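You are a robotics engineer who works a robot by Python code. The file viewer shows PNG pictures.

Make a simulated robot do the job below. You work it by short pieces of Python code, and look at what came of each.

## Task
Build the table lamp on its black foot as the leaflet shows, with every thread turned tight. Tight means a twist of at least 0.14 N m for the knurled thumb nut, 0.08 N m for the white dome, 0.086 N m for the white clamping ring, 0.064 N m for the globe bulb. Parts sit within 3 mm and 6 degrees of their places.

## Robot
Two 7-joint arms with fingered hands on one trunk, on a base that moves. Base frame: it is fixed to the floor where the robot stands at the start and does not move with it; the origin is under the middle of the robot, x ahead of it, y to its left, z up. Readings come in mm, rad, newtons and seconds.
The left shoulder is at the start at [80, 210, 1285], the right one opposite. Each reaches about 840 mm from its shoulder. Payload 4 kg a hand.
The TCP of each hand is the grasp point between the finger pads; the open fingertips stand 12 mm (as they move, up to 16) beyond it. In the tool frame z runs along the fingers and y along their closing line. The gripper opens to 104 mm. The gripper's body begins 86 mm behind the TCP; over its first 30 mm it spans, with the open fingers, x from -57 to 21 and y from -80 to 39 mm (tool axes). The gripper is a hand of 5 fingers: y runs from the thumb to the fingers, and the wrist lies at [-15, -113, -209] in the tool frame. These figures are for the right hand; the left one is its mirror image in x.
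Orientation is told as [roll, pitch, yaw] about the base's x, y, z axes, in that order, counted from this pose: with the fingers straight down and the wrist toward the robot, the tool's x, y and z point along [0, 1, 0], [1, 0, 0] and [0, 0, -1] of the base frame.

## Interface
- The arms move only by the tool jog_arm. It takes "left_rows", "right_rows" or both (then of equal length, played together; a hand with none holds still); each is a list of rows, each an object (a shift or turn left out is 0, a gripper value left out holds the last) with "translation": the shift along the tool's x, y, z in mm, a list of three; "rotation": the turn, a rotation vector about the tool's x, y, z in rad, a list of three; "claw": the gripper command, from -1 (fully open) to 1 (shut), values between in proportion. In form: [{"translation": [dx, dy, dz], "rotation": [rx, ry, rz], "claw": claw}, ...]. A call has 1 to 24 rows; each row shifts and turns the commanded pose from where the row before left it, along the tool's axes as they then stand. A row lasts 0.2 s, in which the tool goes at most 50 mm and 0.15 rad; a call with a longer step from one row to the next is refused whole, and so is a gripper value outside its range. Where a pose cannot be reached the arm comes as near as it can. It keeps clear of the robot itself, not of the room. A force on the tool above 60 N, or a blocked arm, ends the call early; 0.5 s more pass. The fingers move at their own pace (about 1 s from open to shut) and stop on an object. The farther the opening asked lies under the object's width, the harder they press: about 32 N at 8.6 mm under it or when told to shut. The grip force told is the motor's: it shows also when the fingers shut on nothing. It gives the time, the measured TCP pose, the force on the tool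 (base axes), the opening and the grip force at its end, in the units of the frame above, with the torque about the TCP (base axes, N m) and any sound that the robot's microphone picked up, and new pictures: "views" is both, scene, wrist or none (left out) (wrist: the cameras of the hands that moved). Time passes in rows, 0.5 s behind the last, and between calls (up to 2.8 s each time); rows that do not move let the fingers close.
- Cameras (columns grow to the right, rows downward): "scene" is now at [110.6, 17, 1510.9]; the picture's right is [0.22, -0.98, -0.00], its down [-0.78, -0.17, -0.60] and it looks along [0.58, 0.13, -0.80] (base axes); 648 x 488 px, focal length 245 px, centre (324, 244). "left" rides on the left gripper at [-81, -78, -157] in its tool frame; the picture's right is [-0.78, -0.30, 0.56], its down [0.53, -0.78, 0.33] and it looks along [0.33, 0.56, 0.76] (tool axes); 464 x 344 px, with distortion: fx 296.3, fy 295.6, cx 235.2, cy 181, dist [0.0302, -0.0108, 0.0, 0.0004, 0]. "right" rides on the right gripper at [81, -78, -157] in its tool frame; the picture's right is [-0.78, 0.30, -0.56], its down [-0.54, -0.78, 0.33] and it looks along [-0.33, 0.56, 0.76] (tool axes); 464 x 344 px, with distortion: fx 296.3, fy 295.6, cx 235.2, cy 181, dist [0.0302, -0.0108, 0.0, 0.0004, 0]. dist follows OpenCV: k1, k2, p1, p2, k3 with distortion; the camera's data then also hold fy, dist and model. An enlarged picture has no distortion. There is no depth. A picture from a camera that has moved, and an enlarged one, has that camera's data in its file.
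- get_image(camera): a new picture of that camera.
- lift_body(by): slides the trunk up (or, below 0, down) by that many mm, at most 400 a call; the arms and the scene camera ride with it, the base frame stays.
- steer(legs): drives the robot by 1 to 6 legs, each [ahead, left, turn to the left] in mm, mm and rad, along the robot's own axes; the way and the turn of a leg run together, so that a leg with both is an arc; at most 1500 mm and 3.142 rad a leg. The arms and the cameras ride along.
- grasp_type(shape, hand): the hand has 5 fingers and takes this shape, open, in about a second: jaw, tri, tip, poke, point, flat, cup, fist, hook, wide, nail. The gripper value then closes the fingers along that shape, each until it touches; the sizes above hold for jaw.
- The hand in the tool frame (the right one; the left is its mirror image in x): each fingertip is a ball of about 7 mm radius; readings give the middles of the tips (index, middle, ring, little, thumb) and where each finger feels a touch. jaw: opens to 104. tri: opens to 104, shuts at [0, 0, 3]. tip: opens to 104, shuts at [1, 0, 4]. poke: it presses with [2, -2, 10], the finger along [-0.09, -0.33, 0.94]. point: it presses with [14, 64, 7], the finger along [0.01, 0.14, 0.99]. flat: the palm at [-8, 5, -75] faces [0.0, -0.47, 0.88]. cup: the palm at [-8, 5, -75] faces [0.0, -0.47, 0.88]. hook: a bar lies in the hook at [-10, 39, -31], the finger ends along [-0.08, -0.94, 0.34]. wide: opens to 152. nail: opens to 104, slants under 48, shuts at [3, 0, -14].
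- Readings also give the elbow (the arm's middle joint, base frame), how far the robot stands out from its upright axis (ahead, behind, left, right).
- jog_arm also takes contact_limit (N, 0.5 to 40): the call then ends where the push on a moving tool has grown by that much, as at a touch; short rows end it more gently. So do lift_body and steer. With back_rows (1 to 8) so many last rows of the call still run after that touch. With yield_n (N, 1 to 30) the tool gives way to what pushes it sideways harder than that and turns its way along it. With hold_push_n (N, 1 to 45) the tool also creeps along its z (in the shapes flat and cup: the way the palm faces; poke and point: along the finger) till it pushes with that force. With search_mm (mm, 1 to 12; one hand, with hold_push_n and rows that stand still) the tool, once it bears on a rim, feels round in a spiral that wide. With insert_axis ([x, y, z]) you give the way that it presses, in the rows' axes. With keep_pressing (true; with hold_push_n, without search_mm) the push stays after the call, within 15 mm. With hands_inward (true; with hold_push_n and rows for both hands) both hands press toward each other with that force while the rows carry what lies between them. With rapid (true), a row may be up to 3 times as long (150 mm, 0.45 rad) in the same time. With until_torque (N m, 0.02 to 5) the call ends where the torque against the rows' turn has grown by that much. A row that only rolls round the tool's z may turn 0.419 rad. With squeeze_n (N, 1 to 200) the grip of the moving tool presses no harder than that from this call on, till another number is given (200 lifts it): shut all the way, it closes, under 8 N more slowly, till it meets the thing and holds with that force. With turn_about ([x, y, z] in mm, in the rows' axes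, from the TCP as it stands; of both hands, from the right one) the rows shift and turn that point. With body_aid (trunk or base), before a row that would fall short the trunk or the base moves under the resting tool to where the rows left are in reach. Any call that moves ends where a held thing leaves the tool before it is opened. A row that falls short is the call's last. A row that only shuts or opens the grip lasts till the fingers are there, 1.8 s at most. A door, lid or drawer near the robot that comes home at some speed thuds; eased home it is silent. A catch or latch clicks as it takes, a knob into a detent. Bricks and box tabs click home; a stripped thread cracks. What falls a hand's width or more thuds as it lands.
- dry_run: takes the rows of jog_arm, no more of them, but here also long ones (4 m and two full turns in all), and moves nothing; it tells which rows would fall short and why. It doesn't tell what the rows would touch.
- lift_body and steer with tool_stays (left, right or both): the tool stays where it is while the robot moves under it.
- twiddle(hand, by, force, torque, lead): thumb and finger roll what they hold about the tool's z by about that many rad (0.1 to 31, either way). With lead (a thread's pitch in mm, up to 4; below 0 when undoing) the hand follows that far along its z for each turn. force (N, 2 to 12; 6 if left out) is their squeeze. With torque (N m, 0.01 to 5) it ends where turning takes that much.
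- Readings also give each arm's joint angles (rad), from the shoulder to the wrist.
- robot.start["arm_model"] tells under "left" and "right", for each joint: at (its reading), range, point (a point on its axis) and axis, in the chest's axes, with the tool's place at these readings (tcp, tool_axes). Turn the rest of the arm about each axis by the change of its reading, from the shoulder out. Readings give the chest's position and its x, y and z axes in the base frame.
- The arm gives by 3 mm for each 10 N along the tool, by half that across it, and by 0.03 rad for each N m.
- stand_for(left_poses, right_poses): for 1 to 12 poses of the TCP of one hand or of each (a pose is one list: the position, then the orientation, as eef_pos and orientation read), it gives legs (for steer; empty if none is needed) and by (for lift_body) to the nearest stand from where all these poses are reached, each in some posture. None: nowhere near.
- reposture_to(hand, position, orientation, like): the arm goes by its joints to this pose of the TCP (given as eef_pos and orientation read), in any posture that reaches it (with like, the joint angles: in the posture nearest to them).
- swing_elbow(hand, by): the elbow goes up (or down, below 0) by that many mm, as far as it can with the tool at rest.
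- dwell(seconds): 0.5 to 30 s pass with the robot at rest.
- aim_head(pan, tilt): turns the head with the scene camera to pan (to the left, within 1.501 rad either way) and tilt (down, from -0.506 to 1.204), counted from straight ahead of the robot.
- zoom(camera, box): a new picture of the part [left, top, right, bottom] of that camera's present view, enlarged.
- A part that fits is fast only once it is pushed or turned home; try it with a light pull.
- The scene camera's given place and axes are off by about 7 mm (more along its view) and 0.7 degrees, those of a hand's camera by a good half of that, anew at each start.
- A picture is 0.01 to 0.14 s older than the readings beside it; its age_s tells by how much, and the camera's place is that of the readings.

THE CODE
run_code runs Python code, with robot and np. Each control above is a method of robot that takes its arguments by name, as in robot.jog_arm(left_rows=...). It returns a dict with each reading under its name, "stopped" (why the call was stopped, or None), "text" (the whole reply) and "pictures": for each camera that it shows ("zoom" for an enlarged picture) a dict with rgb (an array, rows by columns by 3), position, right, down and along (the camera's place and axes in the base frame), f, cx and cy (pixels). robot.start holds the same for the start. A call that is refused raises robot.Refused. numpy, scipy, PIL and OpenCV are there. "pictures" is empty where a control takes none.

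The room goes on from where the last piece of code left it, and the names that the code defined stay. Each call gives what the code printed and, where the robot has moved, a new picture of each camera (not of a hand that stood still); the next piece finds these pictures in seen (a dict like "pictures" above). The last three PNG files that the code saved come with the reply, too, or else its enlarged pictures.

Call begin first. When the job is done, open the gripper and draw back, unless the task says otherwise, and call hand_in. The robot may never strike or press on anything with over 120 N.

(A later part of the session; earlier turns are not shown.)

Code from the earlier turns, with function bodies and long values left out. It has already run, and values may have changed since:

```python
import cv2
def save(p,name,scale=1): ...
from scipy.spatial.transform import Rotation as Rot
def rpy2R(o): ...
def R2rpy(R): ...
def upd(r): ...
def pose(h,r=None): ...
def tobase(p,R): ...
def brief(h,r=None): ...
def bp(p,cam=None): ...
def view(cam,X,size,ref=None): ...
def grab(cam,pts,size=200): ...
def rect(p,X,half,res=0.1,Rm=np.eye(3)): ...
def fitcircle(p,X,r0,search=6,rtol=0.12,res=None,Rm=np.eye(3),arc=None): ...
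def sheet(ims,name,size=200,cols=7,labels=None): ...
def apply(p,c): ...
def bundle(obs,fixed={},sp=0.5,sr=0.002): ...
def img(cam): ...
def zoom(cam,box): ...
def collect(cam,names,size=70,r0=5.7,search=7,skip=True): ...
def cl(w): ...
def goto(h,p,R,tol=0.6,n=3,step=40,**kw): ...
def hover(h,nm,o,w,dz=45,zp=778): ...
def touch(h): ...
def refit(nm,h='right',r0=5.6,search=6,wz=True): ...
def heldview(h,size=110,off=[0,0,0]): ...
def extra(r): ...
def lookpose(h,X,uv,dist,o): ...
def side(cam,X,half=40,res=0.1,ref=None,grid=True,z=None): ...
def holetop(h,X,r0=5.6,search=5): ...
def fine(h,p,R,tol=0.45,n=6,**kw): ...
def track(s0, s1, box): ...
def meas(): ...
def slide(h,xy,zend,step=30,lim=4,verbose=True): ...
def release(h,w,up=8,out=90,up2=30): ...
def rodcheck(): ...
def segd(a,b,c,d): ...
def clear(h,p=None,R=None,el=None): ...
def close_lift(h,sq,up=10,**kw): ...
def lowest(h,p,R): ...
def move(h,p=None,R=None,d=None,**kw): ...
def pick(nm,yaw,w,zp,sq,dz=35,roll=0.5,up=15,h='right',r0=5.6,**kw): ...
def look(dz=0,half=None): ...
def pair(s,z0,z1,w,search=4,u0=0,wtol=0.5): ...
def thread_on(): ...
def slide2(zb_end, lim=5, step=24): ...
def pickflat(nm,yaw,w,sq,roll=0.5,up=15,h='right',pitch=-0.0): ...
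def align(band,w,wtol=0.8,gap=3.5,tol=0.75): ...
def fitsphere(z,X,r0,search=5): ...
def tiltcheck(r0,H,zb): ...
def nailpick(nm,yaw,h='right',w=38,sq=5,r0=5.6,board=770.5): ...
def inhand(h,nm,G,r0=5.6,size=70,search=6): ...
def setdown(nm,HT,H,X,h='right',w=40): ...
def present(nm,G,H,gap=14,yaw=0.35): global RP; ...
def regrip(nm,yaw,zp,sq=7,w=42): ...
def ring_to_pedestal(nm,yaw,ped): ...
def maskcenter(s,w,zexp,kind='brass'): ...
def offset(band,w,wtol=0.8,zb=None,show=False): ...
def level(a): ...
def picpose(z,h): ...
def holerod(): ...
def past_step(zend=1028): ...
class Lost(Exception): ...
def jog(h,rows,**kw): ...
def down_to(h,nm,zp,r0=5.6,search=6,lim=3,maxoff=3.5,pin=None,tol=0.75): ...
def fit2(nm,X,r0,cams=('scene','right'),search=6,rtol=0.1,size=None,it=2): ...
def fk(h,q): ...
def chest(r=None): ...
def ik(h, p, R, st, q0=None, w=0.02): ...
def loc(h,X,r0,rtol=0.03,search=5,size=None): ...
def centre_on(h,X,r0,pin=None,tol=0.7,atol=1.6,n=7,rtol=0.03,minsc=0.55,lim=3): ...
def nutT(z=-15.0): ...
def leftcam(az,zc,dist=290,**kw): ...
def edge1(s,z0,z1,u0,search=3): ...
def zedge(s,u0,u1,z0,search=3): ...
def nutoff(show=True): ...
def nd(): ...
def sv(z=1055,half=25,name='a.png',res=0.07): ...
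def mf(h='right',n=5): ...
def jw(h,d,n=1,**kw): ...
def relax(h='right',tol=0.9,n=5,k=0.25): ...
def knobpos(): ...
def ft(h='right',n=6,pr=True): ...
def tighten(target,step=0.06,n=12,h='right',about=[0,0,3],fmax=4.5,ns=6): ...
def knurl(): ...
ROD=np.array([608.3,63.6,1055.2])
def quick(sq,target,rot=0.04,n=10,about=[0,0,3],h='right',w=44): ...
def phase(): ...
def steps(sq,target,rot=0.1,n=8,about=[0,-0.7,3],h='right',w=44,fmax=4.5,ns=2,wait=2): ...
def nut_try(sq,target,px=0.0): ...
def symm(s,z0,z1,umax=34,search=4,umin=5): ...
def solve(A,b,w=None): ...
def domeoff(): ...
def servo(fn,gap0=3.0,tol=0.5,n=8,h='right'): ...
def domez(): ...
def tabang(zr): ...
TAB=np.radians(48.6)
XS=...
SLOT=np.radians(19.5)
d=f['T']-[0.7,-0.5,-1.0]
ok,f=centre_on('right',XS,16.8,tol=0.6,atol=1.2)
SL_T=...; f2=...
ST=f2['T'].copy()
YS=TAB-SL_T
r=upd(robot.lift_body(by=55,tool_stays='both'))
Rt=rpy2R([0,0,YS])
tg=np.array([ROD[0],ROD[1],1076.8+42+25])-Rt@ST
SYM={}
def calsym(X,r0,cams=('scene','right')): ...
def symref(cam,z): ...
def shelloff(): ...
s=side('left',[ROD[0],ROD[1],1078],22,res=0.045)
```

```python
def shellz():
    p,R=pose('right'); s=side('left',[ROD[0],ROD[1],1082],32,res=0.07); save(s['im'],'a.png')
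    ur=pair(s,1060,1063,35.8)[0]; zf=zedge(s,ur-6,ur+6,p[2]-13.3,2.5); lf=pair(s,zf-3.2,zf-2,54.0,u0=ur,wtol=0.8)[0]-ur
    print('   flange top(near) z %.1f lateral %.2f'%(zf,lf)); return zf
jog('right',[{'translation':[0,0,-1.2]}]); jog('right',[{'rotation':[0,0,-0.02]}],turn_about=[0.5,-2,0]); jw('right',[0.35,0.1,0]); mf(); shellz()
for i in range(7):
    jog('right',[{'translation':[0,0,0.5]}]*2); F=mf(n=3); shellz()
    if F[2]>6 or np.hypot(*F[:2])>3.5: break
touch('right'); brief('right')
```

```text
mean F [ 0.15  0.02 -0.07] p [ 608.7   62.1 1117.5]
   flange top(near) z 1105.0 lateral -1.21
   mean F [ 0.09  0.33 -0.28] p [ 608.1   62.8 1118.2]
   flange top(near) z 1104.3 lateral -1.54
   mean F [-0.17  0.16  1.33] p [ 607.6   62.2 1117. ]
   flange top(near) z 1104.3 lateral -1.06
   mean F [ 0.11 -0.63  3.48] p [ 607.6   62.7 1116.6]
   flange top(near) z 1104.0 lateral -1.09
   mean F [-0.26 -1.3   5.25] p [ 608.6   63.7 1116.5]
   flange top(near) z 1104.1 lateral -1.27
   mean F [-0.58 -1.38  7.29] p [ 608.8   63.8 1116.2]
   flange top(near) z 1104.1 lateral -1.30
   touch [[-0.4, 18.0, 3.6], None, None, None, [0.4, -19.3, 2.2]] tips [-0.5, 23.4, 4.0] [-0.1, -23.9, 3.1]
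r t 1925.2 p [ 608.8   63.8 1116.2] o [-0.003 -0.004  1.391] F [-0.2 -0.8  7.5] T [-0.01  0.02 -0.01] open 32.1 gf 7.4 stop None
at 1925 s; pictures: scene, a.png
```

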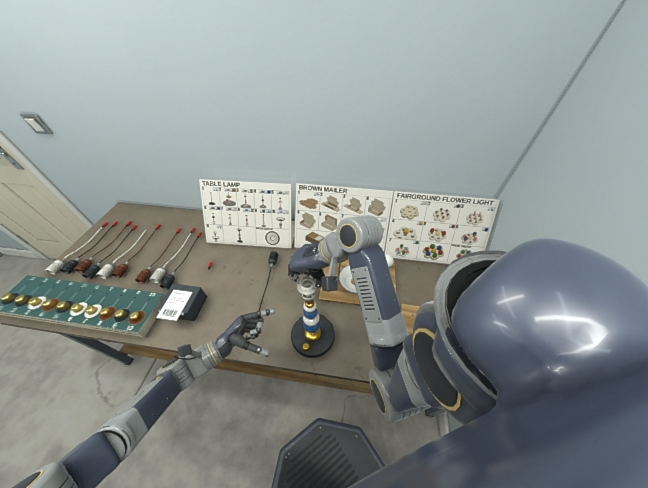

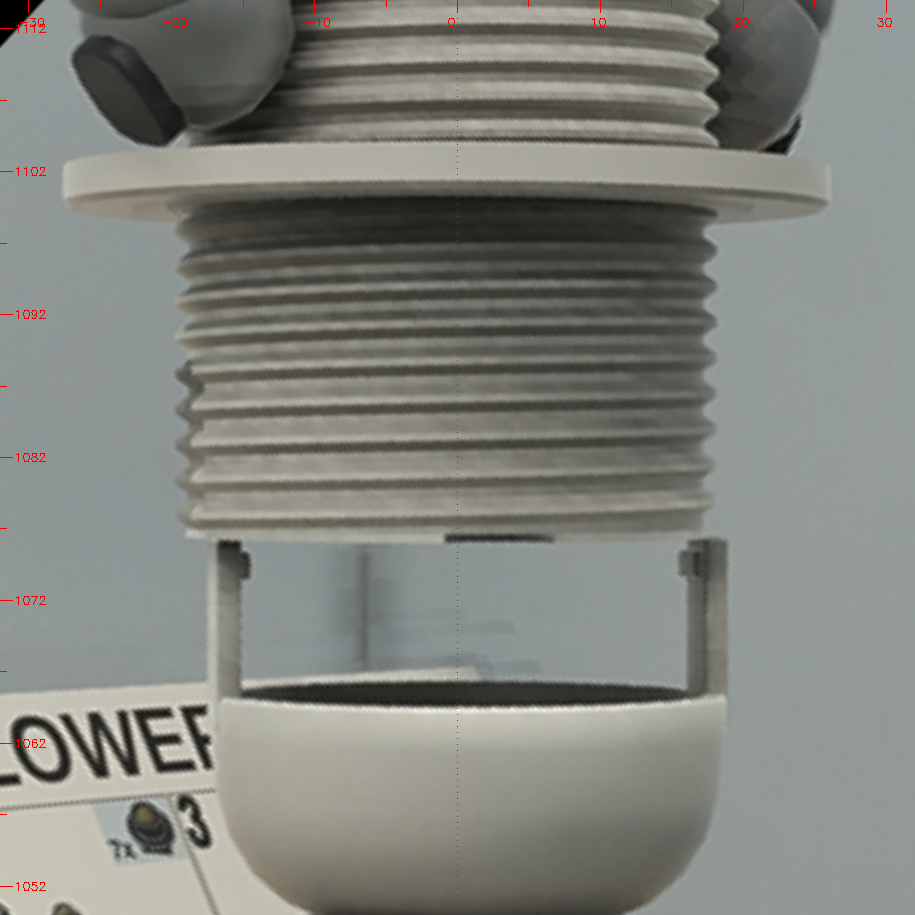

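```python
def shelloff():
    p,R=pose('right')
    s=side('left',[ROD[0],ROD[1],round(p[2]-34)],32,res=0.07)
    ur=pair(s,1060.5,1063.5,35.8)[0]; zf=zedge(s,ur-6,ur+6,p[2]-13.0,2.3); zb=zf-27.8
    l=pair(s,zb+13,zb+20,37.3,u0=ur,wtol=0.6)[0]-ur; lf=pair(s,zb+23.2,zb+25.2,54.0,u0=ur,wtol=0.6)[0]-ur
    ut=pair(s,1068,1072,36.3,u0=ur,wtol=0.5)[0]; l+=ur-ut; lf+=ur-ut
    A=[s['e']]; b=[(l+lf)/2]; w=[1.0]; vis=[]; txt=''
    for cam in ('scene','right'):
        z=view(cam,[ROD[0],ROD[1],1055],230 if cam=='scene' else 210); u,c,e=symref(cam,z)
        f=fitcircle(z,[ROD[0],ROD[1],zb+42],16.65,search=5,rtol=0.015,res=0.12); vis.append(f['vis'])
        A.append(e); b.append((f['X']-ROD)@e-u); w.append(1.0 if f['score']>0.5 and c>0.5 else 0.01); txt+=' %s %.2f (sc %.2f)'%(cam,b[-1],f['score'])
    d,res=solve(A,b,w); print('  d',d.round(2),'gap %.1f left %.2f flange %.2f (dome %.2f tabs %.2f)'%(zb-1076.4,l,lf,ur,ut),txt,'res',res.round(2))
    h_=s['im'].shape[0]//2; save(np.hstack([s['im'][:2*h_],np.vstack([cv2.resize(i,(h_,h_)) for i in vis])]),'a.png')
    return d,zb-1076.4
jog('right',[{'translation':[0,0,-1.3]}]*4); mf()
ok=servo(shelloff,gap0=2.0,tol=0.4,n=12); print(ok); brief('right')
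```

```text
mean F [-0.02 -0.2  -0.48] p [ 607.6   62.5 1118.5]
  d [0.4  0.71] gap 1.4 left -0.72 flange -0.78 (dome 0.65 tabs 0.70)  scene -0.60 (sc 0.75) right -0.36 (sc 0.79) res [-0.01  0.02 -0.02]
  d [0.69 0.48] gap 1.4 left -0.81 flange -0.93 (dome 0.59 tabs 1.00)  scene -0.19 (sc 0.77) right -0.11 (sc 0.77) res [ 0.03 -0.09  0.09]
  d [ 0.   -1.34] gap 1.1 left 0.84 flange 0.81 (dome 0.62 tabs 0.70)  scene 1.30 (sc 0.81) right 1.10 (sc 0.80) res [ 0.   -0.02  0.01]
  d [-0.17 -0.1 ] gap 1.5 left 0.21 flange 0.18 (dome 0.59 tabs 0.64)  scene 0.07 (sc 0.79) right -0.02 (sc 0.79) res [ 0.   -0.02  0.02]
True
r t 1928.8 p [ 606.8   61.5 1117.4] o [ 0.001 -0.001  1.391] F [ 0.4  0.2 -1. ] T [0.02 0.01 0.  ] open 31.8 gf 7.2 stop None
at 1929 s; pictures: scene, a.png
```

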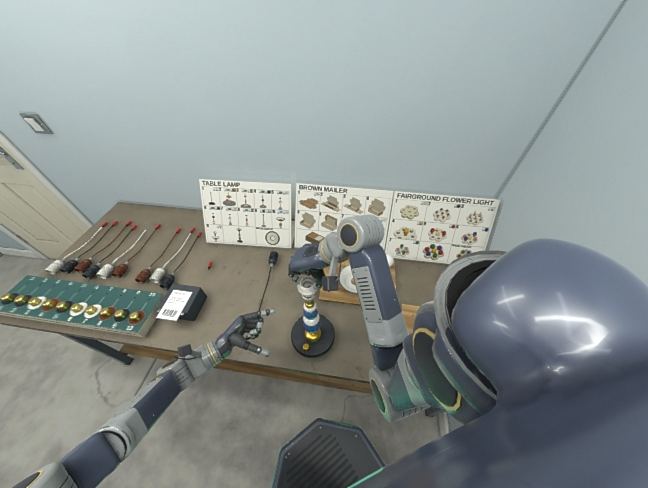

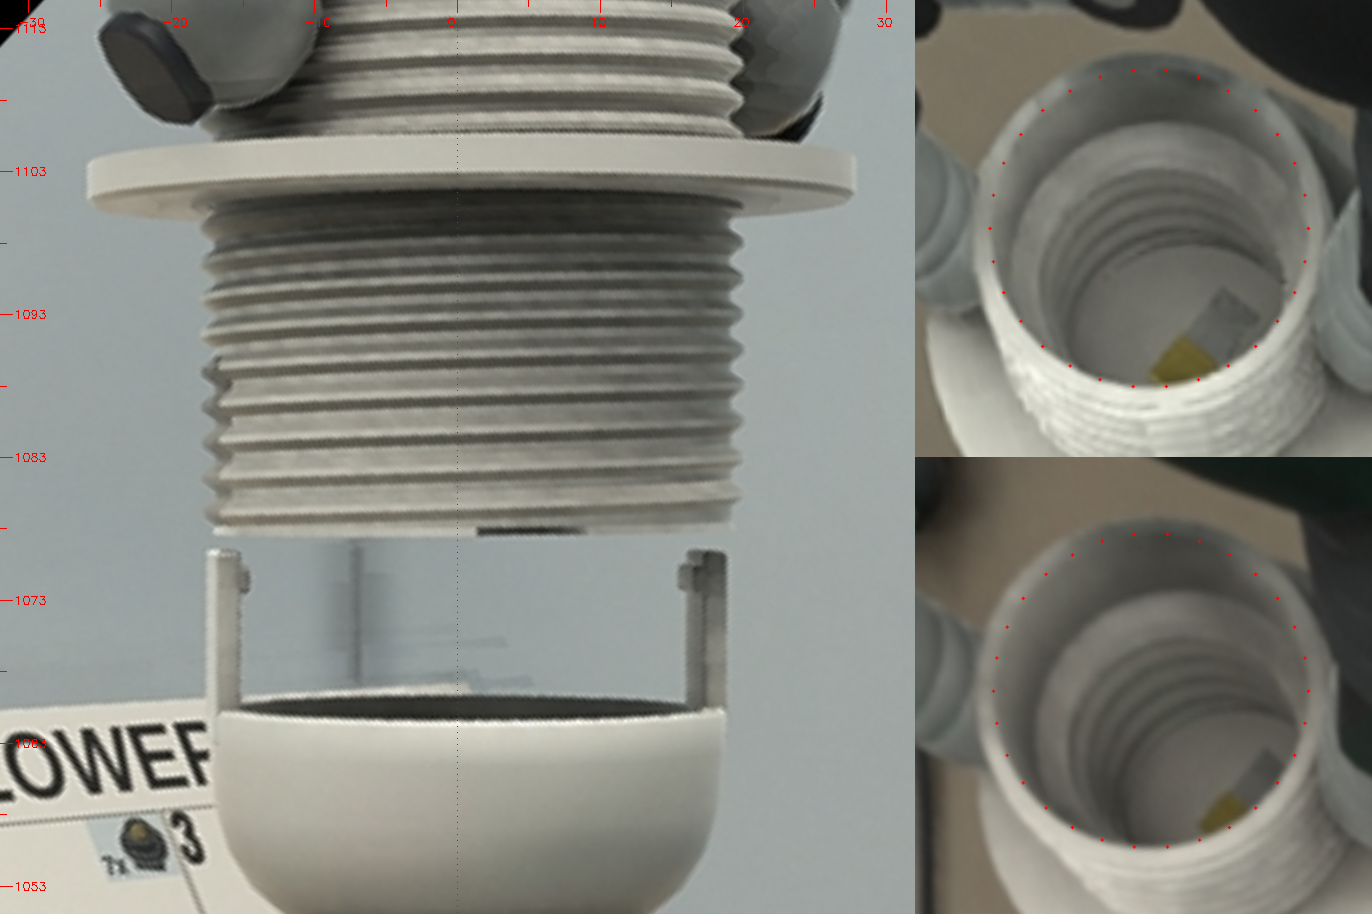

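```python
jog('right',[{'rotation':[0,0,0.021]}]*2,turn_about=[0.5,-2,0])
ok=servo(shelloff,gap0=2.0,tol=0.35,n=12); print(ok); brief('right')
s0=side('left',[ROD[0],ROD[1],1078],22,res=0.055)
if ok:
    for i in range(8):
        jog('right',[{'translation':[0,0,0.5]}]*2); F=mf(n=3); zf=shellz()
        if F[2]>6 or np.hypot(*F[:2])>3.5: break
touch('right'); brief('right'); s=side('left',[ROD[0],ROD[1],1078],22,res=0.055); save(np.hstack([s0['im'],s['im']]),'b.png')
```

```text
d [0.79 0.5 ] gap 1.1 left -0.93 flange -0.99 (dome 0.53 tabs 0.94)  scene -0.15 (sc 0.73) right -0.12 (sc 0.77) res [ 0.03 -0.12  0.11]
  d [-0.49 -0.02] gap 1.5 left 0.42 flange 0.36 (dome 0.68 tabs 0.70)  scene -0.10 (sc 0.74) right -0.25 (sc 0.76) res [ 0.   -0.01  0.01]
  d [0.68 0.34] gap 0.7 left -0.72 flange -0.75 (dome 0.62 tabs 0.64)  scene -0.19 (sc 0.73) right 0.09 (sc 0.74) res [-0.01  0.04 -0.04]
  d [-0.29 -0.24] gap 2.3 left 0.60 flange 0.18 (dome 0.62 tabs 0.70)  scene 0.09 (sc 0.73) right 0.12 (sc 0.79) res [-0.02  0.06 -0.06]
  d [ 0.02 -0.14] gap 2.2 left 0.09 flange 0.06 (dome 0.53 tabs 0.61)  scene 0.10 (sc 0.73) right 0.16 (sc 0.74) res [-0.01  0.03 -0.03]
True
r t 1931.6 p [ 607.2   62.2 1120.3] o [ 0.002 -0.001  1.353] F [-0.  -0.1 -0.6] T [ 0.   -0.01  0.  ] open 31.8 gf 7.1 stop None
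   mean F [ 0.09  0.36 -0.21] p [ 606.    63.4 1118.3]
   flange top(near) z 1105.8 lateral 0.95
   mean F [-0.1  -0.32 -0.15] p [ 606.5   63.1 1116.9]
   flange top(near) z 1104.5 lateral 0.71
   mean F [-0.84 -0.27  2.93] p [ 606.4   62.4 1116.2]
   flange top(near) z 1104.5 lateral 0.38
   mean F [-0.53  0.2   5.72] p [ 606.3   62.4 1115.9]
   flange top(near) z 1104.4 lateral 0.44
   mean F [-0.21  0.33  5.68] p [ 606.1   62.4 1115.7]
   flange top(near) z 1104.3 lateral 0.47
   mean F [-0.11  0.24  7.74] p [ 606.4   62.8 1115.5]
   flange top(near) z 1104.3 lateral 0.41
   touch [[-0.1, 18.4, 3.7], None, None, None, [0.5, -19.3, 2.7]] tips [-0.3, 23.8, 4.8] [-0.1, -23.9, 3.1]
r t 1939.2 p [ 606.4   62.8 1115.5] o [-0.002 -0.006  1.354] F [-0.   0.2  7.7] T [ 0.   -0.02  0.05] open 31.6 gf 6.7 stop None
at 1939 s; pictures: scene, a.png, b.png
```

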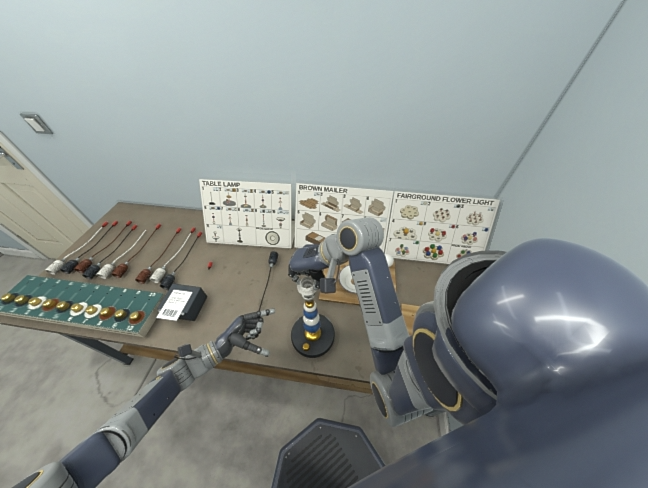

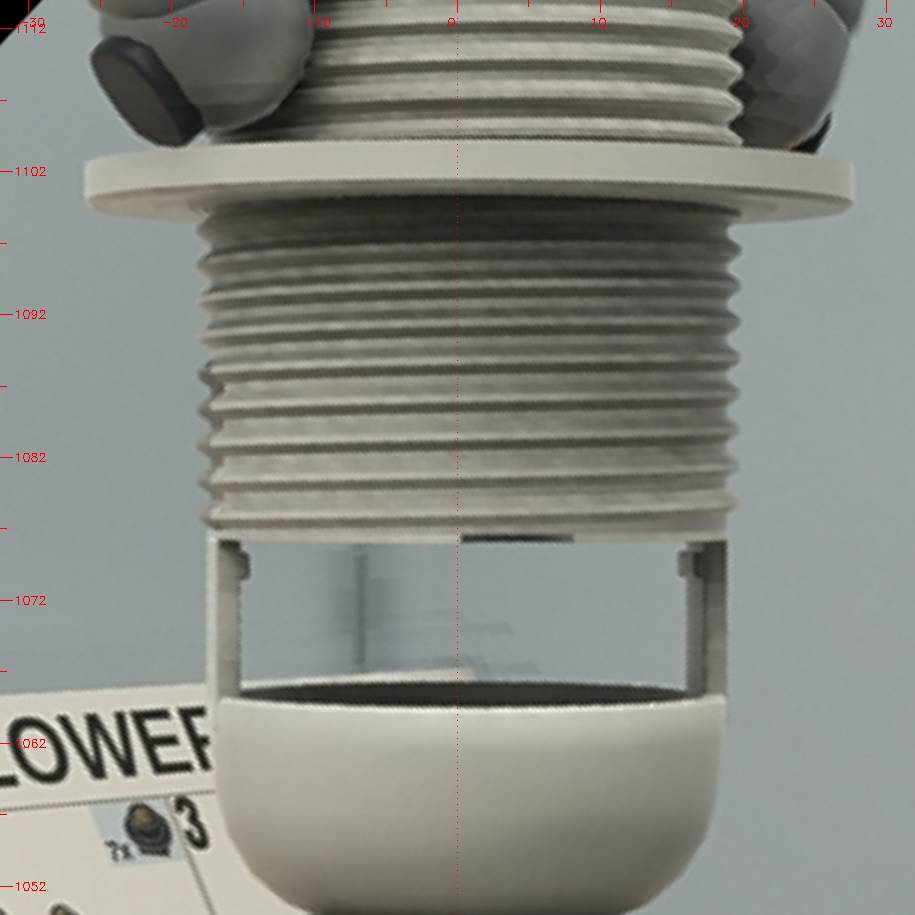

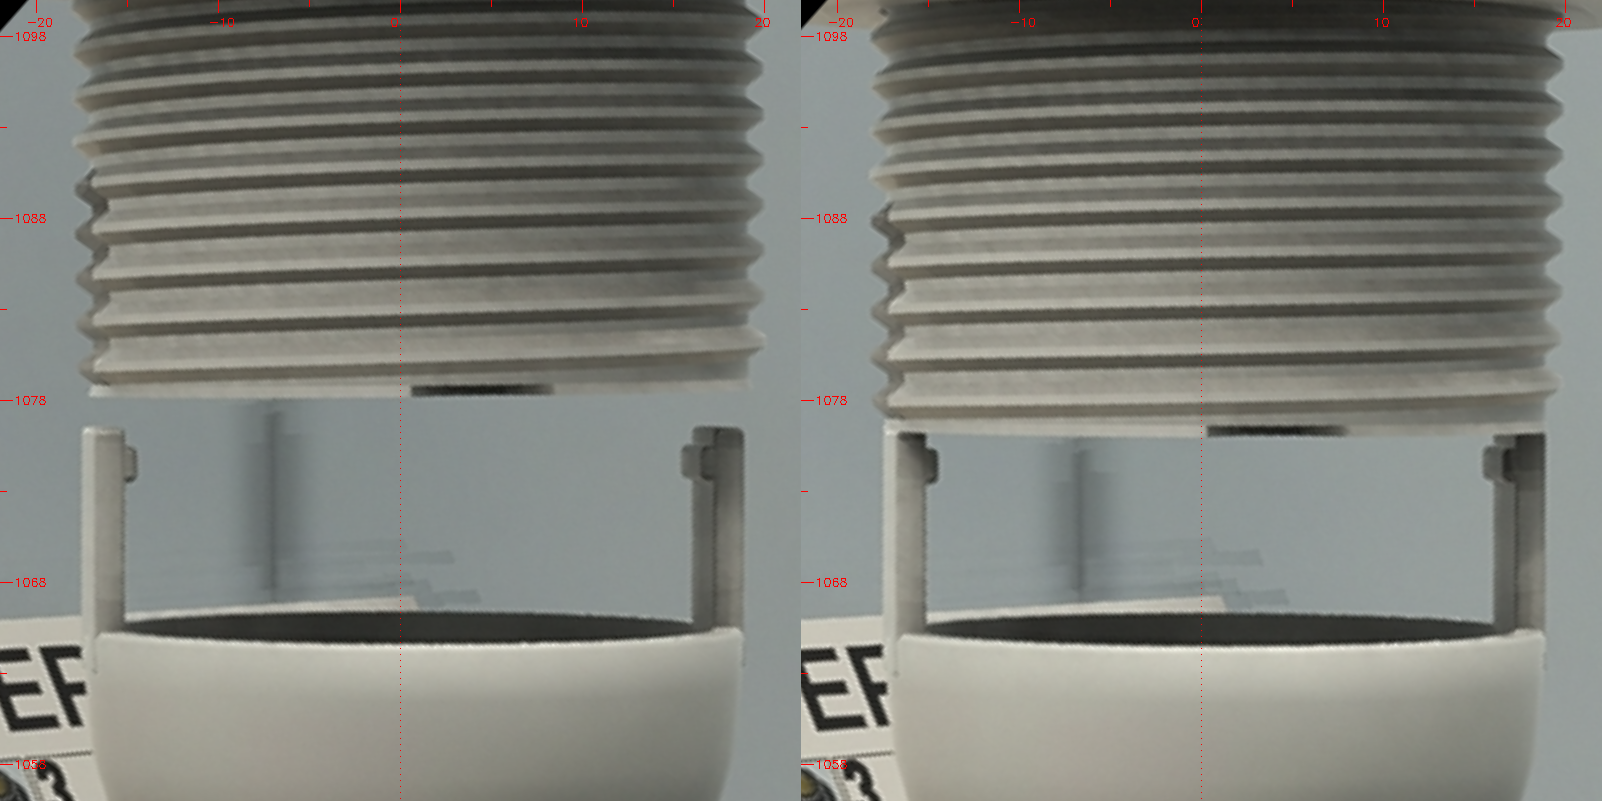

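```python
jog('right',[{'translation':[0,0,-3]}]*5); p0,R0s=pose('right')
e=np.array([-0.782,-0.623,0]); Q=Rot.from_rotvec(e*0.5).as_matrix(); print(Q@[0,0,-1.])
if (Q@[0,0,-1.])@[-0.62,0.78,0]<0: Q=Q.T
move('right',p=p0+[0,0,12],R=Q@R0s,step=10); clear('right')
p,R=pose('right'); Xb=p+R@(ST+[0,0,42]); z=view('left',Xb,75); save(z,'a.png',2)
Rm=np.stack([Q@[1,0,0.],Q@[0,1,0.],Q@[0,0,1.]],1); im,n=rect(z,Xb,24,0.06,Rm); save(im,'b.png')
ref=img('scene'); z=zoom('scene',[235,210,285,247]); save(z,'c.png',1.6)
```

```text
[ 0.299 -0.375 -0.878]
r t 1941.7 p [ 606.7   62.6 1139.7] o [ 0.407 -0.314  1.291] F [ 0.1 -0.5 -0.3] T [-0.01  0.02  0.02] open 31.6 gf 7.0 stop None
   clr rod: forearm 196 wrist 166 cam 191 palm 109 | elbow [ 393. -155. 1130.] wrist [ 654. -123. 1282.] q [ 0.49  0.16  0.13  1.87  1.05 -1.78 -0.71]
at 1942 s; pictures: scene, right, a.png, b.png, c.png
```

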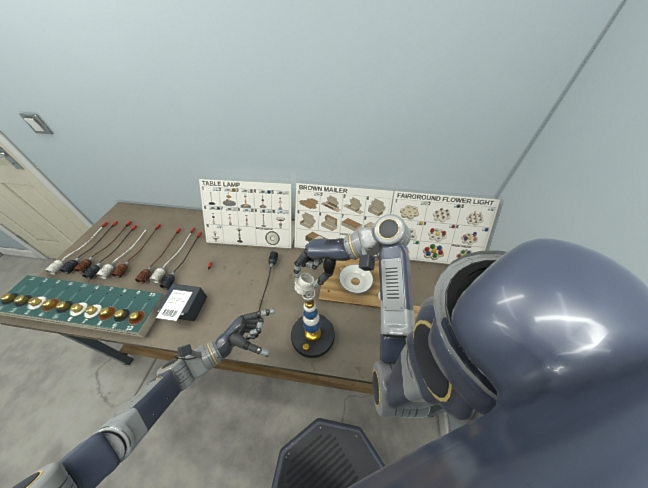

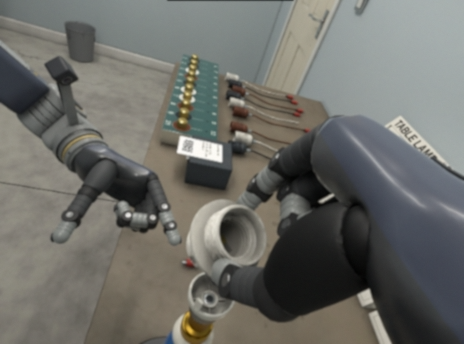

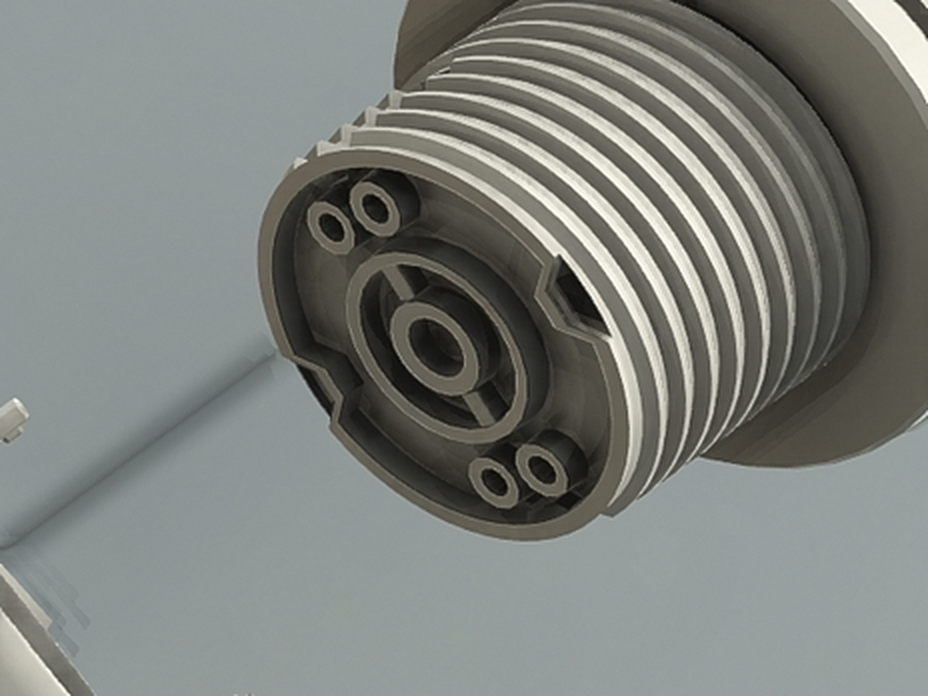

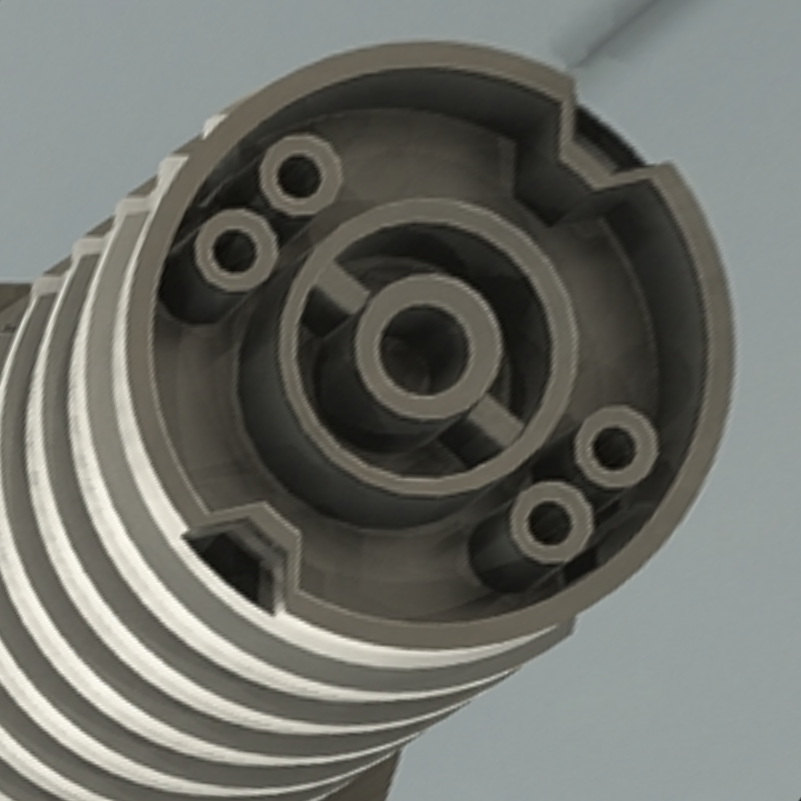

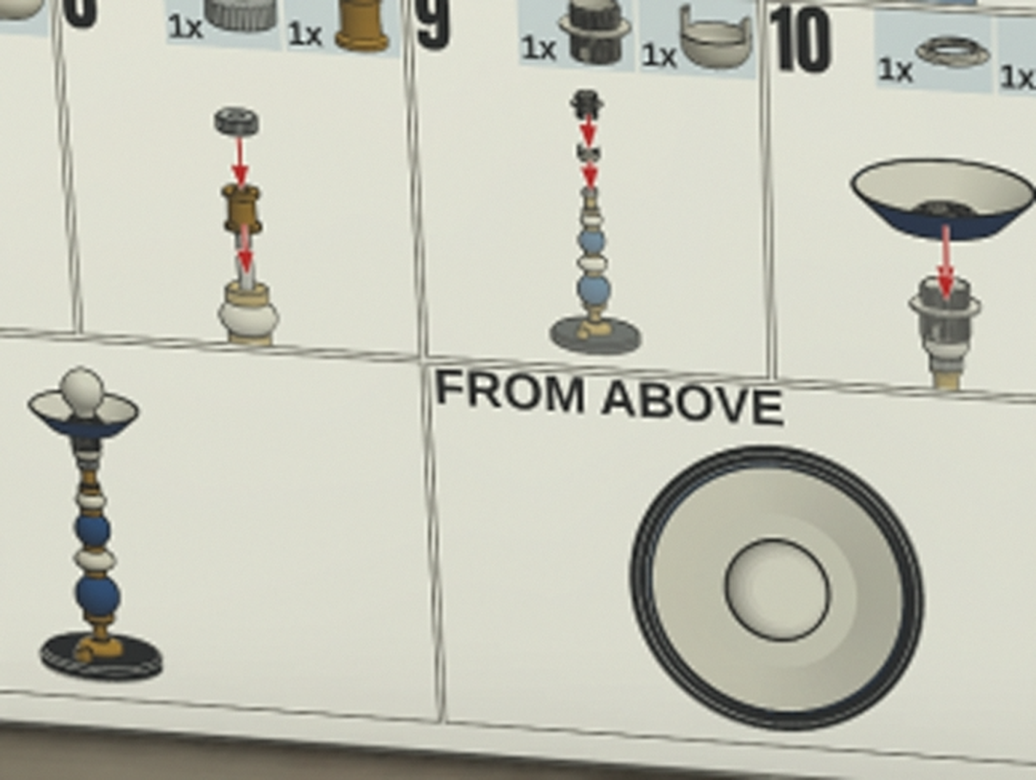

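```python
move('right',p=p0+[0,0,14],R=R0s,step=10,quiet=True)
move('right',p=[655,-70,1145],R=[0,0,1.1],step=15,quiet=True)
move('right',p=[688,-175,1030],R=[0,0,0.5],step=15,quiet=True); clear('right')
r=upd(robot.lift_body(by=-155,tool_stays='both')); extra(r)
move('right',p=[690,-190,900],R=[0,0,0.0],step=15,quiet=True)
move('right',p=[690,-190,830],R=[0,0,-0.45],step=12,quiet=True); clear('right')
move('right',p=[688,-190,806],R=[0,0,-0.45],step=6,quiet=True)
r=jog('right',[{'translation':[0,0,1.0]}]*15,contact_limit=1.8); brief('right'); touch('right')
p,R=pose('right'); f2=loc('right',p+R@ST,16.8); print(f2['T'].round(1),f2['X'].round(1),f2['r'],f2['score'])
if r['stopped'] and p[2]<800:
    jog('right',[{'claw':cl(52)}]); jw('right',[0,0,60],n=8)
    XS=np.array([f2['X'][0],f2['X'][1],799.8]); f=loc('right',XS,16.8); print(f['X'].round(1),f['r'],f['score']); XS=f['X'].copy()
    Rt=rpy2R([0,0,1.12]); tg=XS-Rt@np.array([0.7,-0.5,-1.0]); jog('right',[{'claw':cl(48)}])
    move('right',p=tg+[0,0,60],R=[0,0,0.3],step=15,quiet=True); move('right',p=tg+[0,0,60],R=Rt,step=15,quiet=True); clear('right')
    a=side('left',XS-[0,0,20],36,res=0.09); z=view('right',XS-[0,0,10],90); im,n=rect(z,XS-[0,0,26],32,0.08); save(np.hstack([a['im'],im]),'a.png'); print(a['e'])
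```

```text
clr rod: forearm 264 wrist 249 cam 204 palm 225 | elbow [ 320. -160. 1134.] wrist [ 594. -239. 1237.] q [ 0.75 -0.08  0.3   1.94  0.48 -1.39 -0.77]
   clr rod: forearm 162 wrist 162 cam 116 palm 188 | elbow [ 284. -167.  988.] wrist [ 582. -153. 1037.] q [ 0.68 -0.21  0.02  1.88 -0.33 -1.11  0.56]
r t 1959.0 p [ 686.4 -190.4  800.3] o [ 0.006  0.004 -0.441] F [ 0.7 -1.  -0.3] T [-0.02 -0.04  0.01] open 31.8 gf 7.4 stop stopped in row 11 (right hand): the force on the tool changed by as much as was asked; the commanded pose now lies on the row's line, as far along as the tool got
   touch [[0.3, 18.4, 4.1], None, None, None, [-0.2, -20.6, 2.9]] tips [0.0, 21.8, 4.6] [0.1, -25.1, 3.6]
[ 2.  -3.2 -4.5] [ 684.4 -187.3  802.9] 16.28676800775545 0.7780925035476685
at 1959 s; pictures: scene, right, 3363_zoom.png
```

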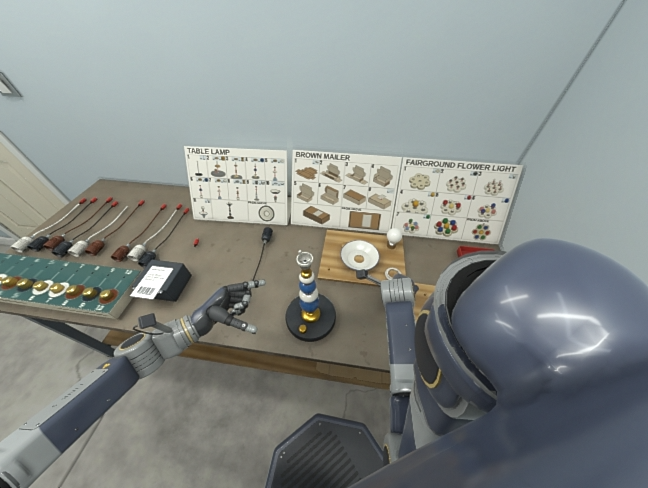

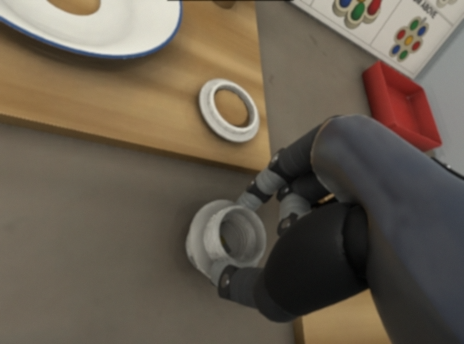

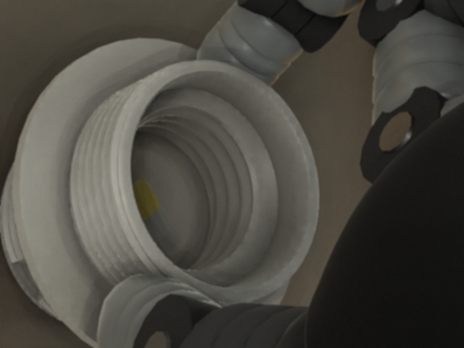

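```python
jog('right',[{'translation':[0,0,0.6]}]*2); F=mf()
if F[2]>1.0:
    jog('right',[{'claw':cl(52)}]); jw('right',[0,0,60],n=8)
    XS=np.array([686.,-189.,799.8]); f=loc('right',XS,16.8); print(f['X'].round(1),f['r'],f['score']); XS=f['X'].copy()
    Rt=rpy2R([0,0,1.12]); tg=XS-Rt@np.array([0.7,-0.5,-1.0]); jog('right',[{'claw':cl(48)}])
    move('right',p=tg+[0,0,60],R=[0,0,0.3],step=15,quiet=True); move('right',p=tg+[0,0,60],R=Rt,step=15,quiet=True); clear('right')
    a=side('left',XS-[0,0,20],36,res=0.09); z=view('right',XS-[0,0,10],90); im,n=rect(z,XS-[0,0,26],32,0.08); save(np.hstack([a['im'],im]),'a.png'); print(a['e'])
```

```text
mean F [0.3  0.63 2.48] p [ 686.3 -188.7  800.2]
[ 686.  -189.7  799.8] 16.821848053475783 0.9885686635971069
   clr rod: forearm 240 wrist 279 cam 264 palm 243 | elbow [ 402. -161.  978.] wrist [ 653. -300. 1066.] q [ 0.8   0.18  0.45  1.65  0.59 -1.8  -1.48]
[-0.879 -0.476  0.   ]
at 1969 s; pictures: scene, right, a.png
```

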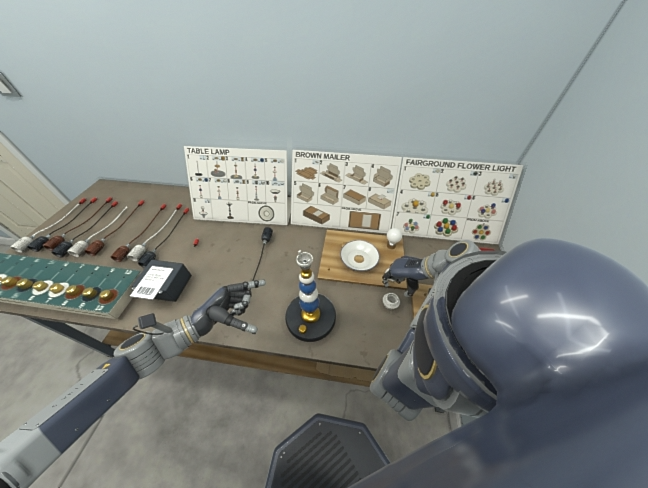

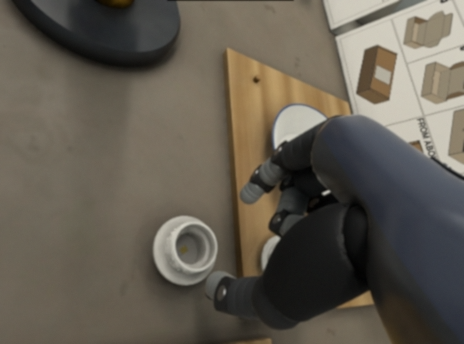

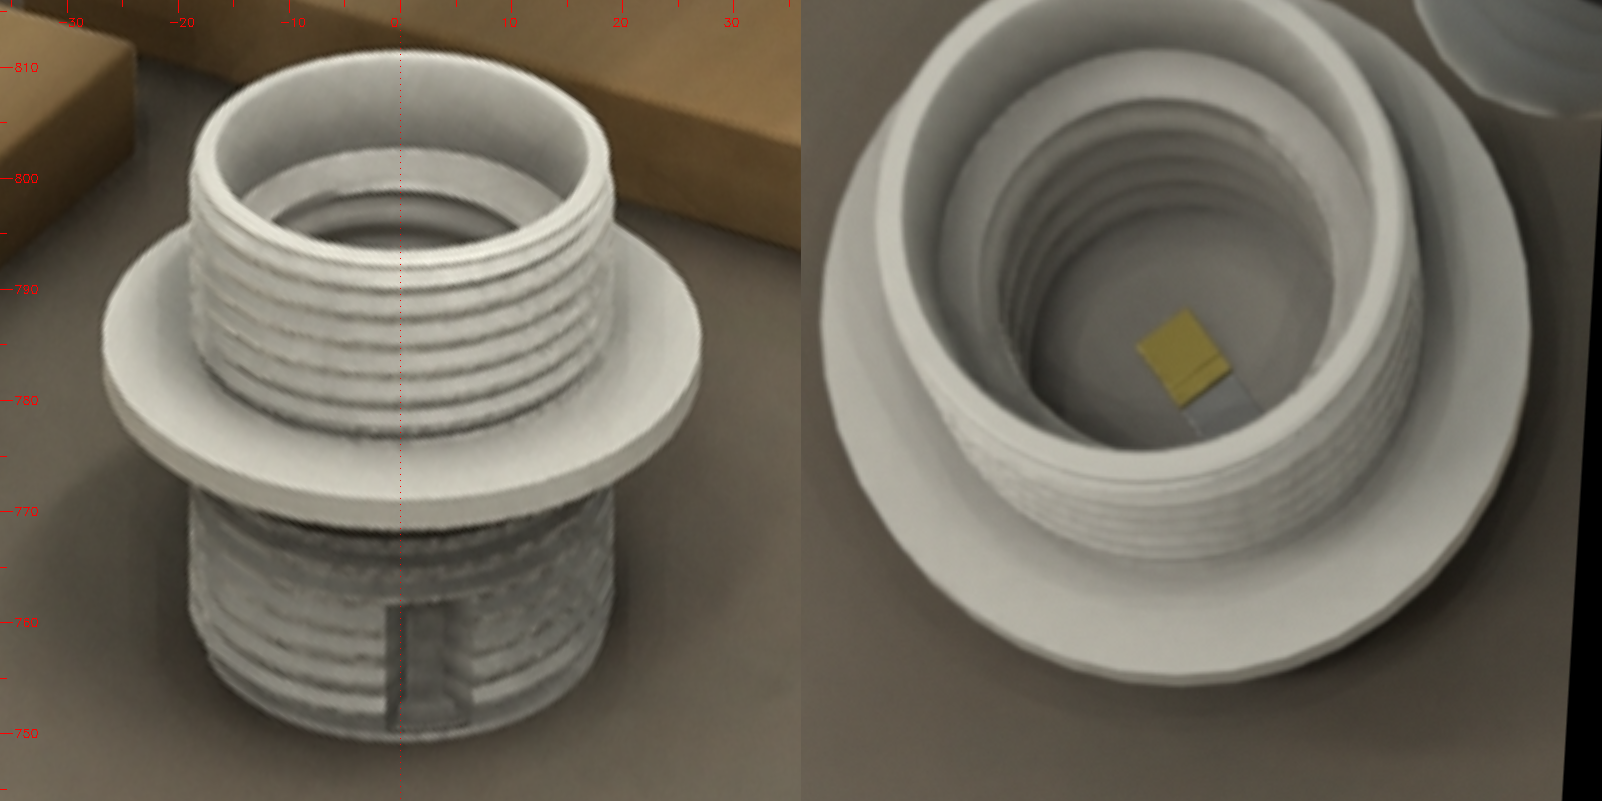

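```python
NOTCH=np.radians(35.6)
move('right',p=tg+[0,0,20],R=Rt,step=8,quiet=True)
f=loc('right',XS,16.8); d=f['T']-[0.7,-0.5,-1.5]; print(d.round(1),f['score'])
r=jog('right',[{'translation':(d*[0.8,0.8,1]/7).tolist()}]*7,contact_limit=2.5); brief('right'); touch('right')
ok,f=centre_on('right',XS,16.8,tol=0.6,atol=1.2); print(ok); brief('right')
if ok and not r['stopped']:
    ST=f['T'].copy(); G=close_lift('right',7,up=14); N_T=NOTCH-R2rpy(G[1])[2]
    p,R=pose('right'); f2=loc('right',p+R@ST,16.8); print(f2['T'].round(1),f2['r'],f2['score'],N_T); ST=f2['T'].copy(); YS=TAB-N_T; print(YS)
    if f2['score']>0.7:
        move('right',p=[690,-190,900],step=15,quiet=True)
        r=upd(robot.lift_body(by=80,tool_stays='both')); extra(r)
        move('right',p=[685,-170,1020],R=[0,0,0.95],step=15,quiet=True); clear('right')
        r=upd(robot.lift_body(by=75,tool_stays='both')); extra(r); print(chest()[0])
        move('right',p=[655,-70,1145],R=[0,0,1.1],step=15,quiet=True); clear('right')
        Rt=rpy2R([0,0,YS]); tg=np.array([ROD[0],ROD[1],1076.8+42+16])-Rt@ST
        move('right',p=tg+[0,0,8],R=Rt,step=12,quiet=True); move('right',p=tg,R=Rt,step=4); clear('right'); touch('right')
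        s=side('left',[ROD[0],ROD[1],1095],42,res=0.09); save(s['im'],'a.png'); print(s['e'],s['p']['position'])
```

```text
[-0.1 -1.7 19.3] 0.97483229637146
r t 1972.3 p [ 685.9 -191.5  799.8] o [-0.     0.01   1.125] F [ 0.3 -1.2  0.2] T [ 0.05 -0.    0.01] open 48.7 gf 0.1 stop None
   touch None tips [0.5, 31.8, 3.8] [0.8, -32.6, 2.4]
   tool-frame off [-0.5  2.1 -3.2] r 16.95 sc 0.76
   tool-frame off [ 0.5 -0.4 -5.3] r 16.74 sc 0.77
True
r t 1972.8 p [ 686.5 -189.8  798.8] o [-0.001  0.01   1.125] F [ 0.4 -0.2  0.3] T [-0.04  0.03  0.  ] open 48.7 gf 0.1 stop None
r t 1974.5 p [ 686.4 -189.8  799. ] o [-0.     0.01   1.125] F [-0.   0.1 -0.1] T [ 0.   -0.04  0.01] open 33.5 gf 7.2 stop None
   touch [[0.1, 17.7, 4.9], None, None, None, [-0.2, -20.4, 2.5]] tips [-0.3, 21.7, 4.1] [-0.2, -26.1, 3.3]
r t 1976.4 p [ 686.7 -189.5  812.9] o [0.002 0.01  1.126] F [ 0.9 -0.2 -0.5] T [-0.01 -0.   -0.01] open 33.5 gf 7.1 stop None
   touch [[0.0, 17.5, 4.5], None, None, None, [-0.6, -19.9, 2.8]] tips [-0.3, 21.7, 4.1] [-0.2, -26.1, 3.3]
r t 1977.9 p [ 686.9 -189.7  812.8] o [0.003 0.008 1.126] F [-0.2  0.5 -0.2] T [-0.01  0.02 -0.01] open 33.5 gf 7.0 stop None
[ 1.4 -2.5 -3.1] 16.686569723097612 0.7968971729278564 -0.5036627862900187
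1.351892802759263
   clr rod: forearm 231 wrist 267 cam 247 palm 224 | elbow [ 412. -157. 1059.] wrist [ 632. -270. 1229.] q [ 0.75  0.21  0.43  1.92  0.59 -1.92 -1.13]
[ 167.279  -62.966 1430.7  ]
   clr rod: forearm 230 wrist 252 cam 264 palm 186 | elbow [ 410. -150. 1133.] wrist [ 616. -177. 1353.] q [ 0.56  0.22  0.27  2.12  0.59 -1.99 -0.85]
r t 1992.3 p [ 607.9   64.7 1132. ] o [ 0.001 -0.002  1.349] F [ 0.6 -0.8 -0.3] T [0.01 0.   0.01] open 33.2 gf 6.8 stop None
   clr rod: forearm 194 wrist 171 cam 196 palm 110 | elbow [ 402. -147. 1131.] wrist [ 598.  -49. 1341.] q [ 0.26  0.2   0.03  2.07  0.5  -1.8  -0.66]
   touch [[-0.3, 18.3, 3.5], None, None, None, [0.1, -19.5, 3.0]] tips [-0.3, 21.7, 4.1] [1.0, -25.5, 3.3]
[-0.783 -0.622  0.   ] [ 426.667  289.595 1081.666]
at 1992 s; pictures: scene, right, a.png
```

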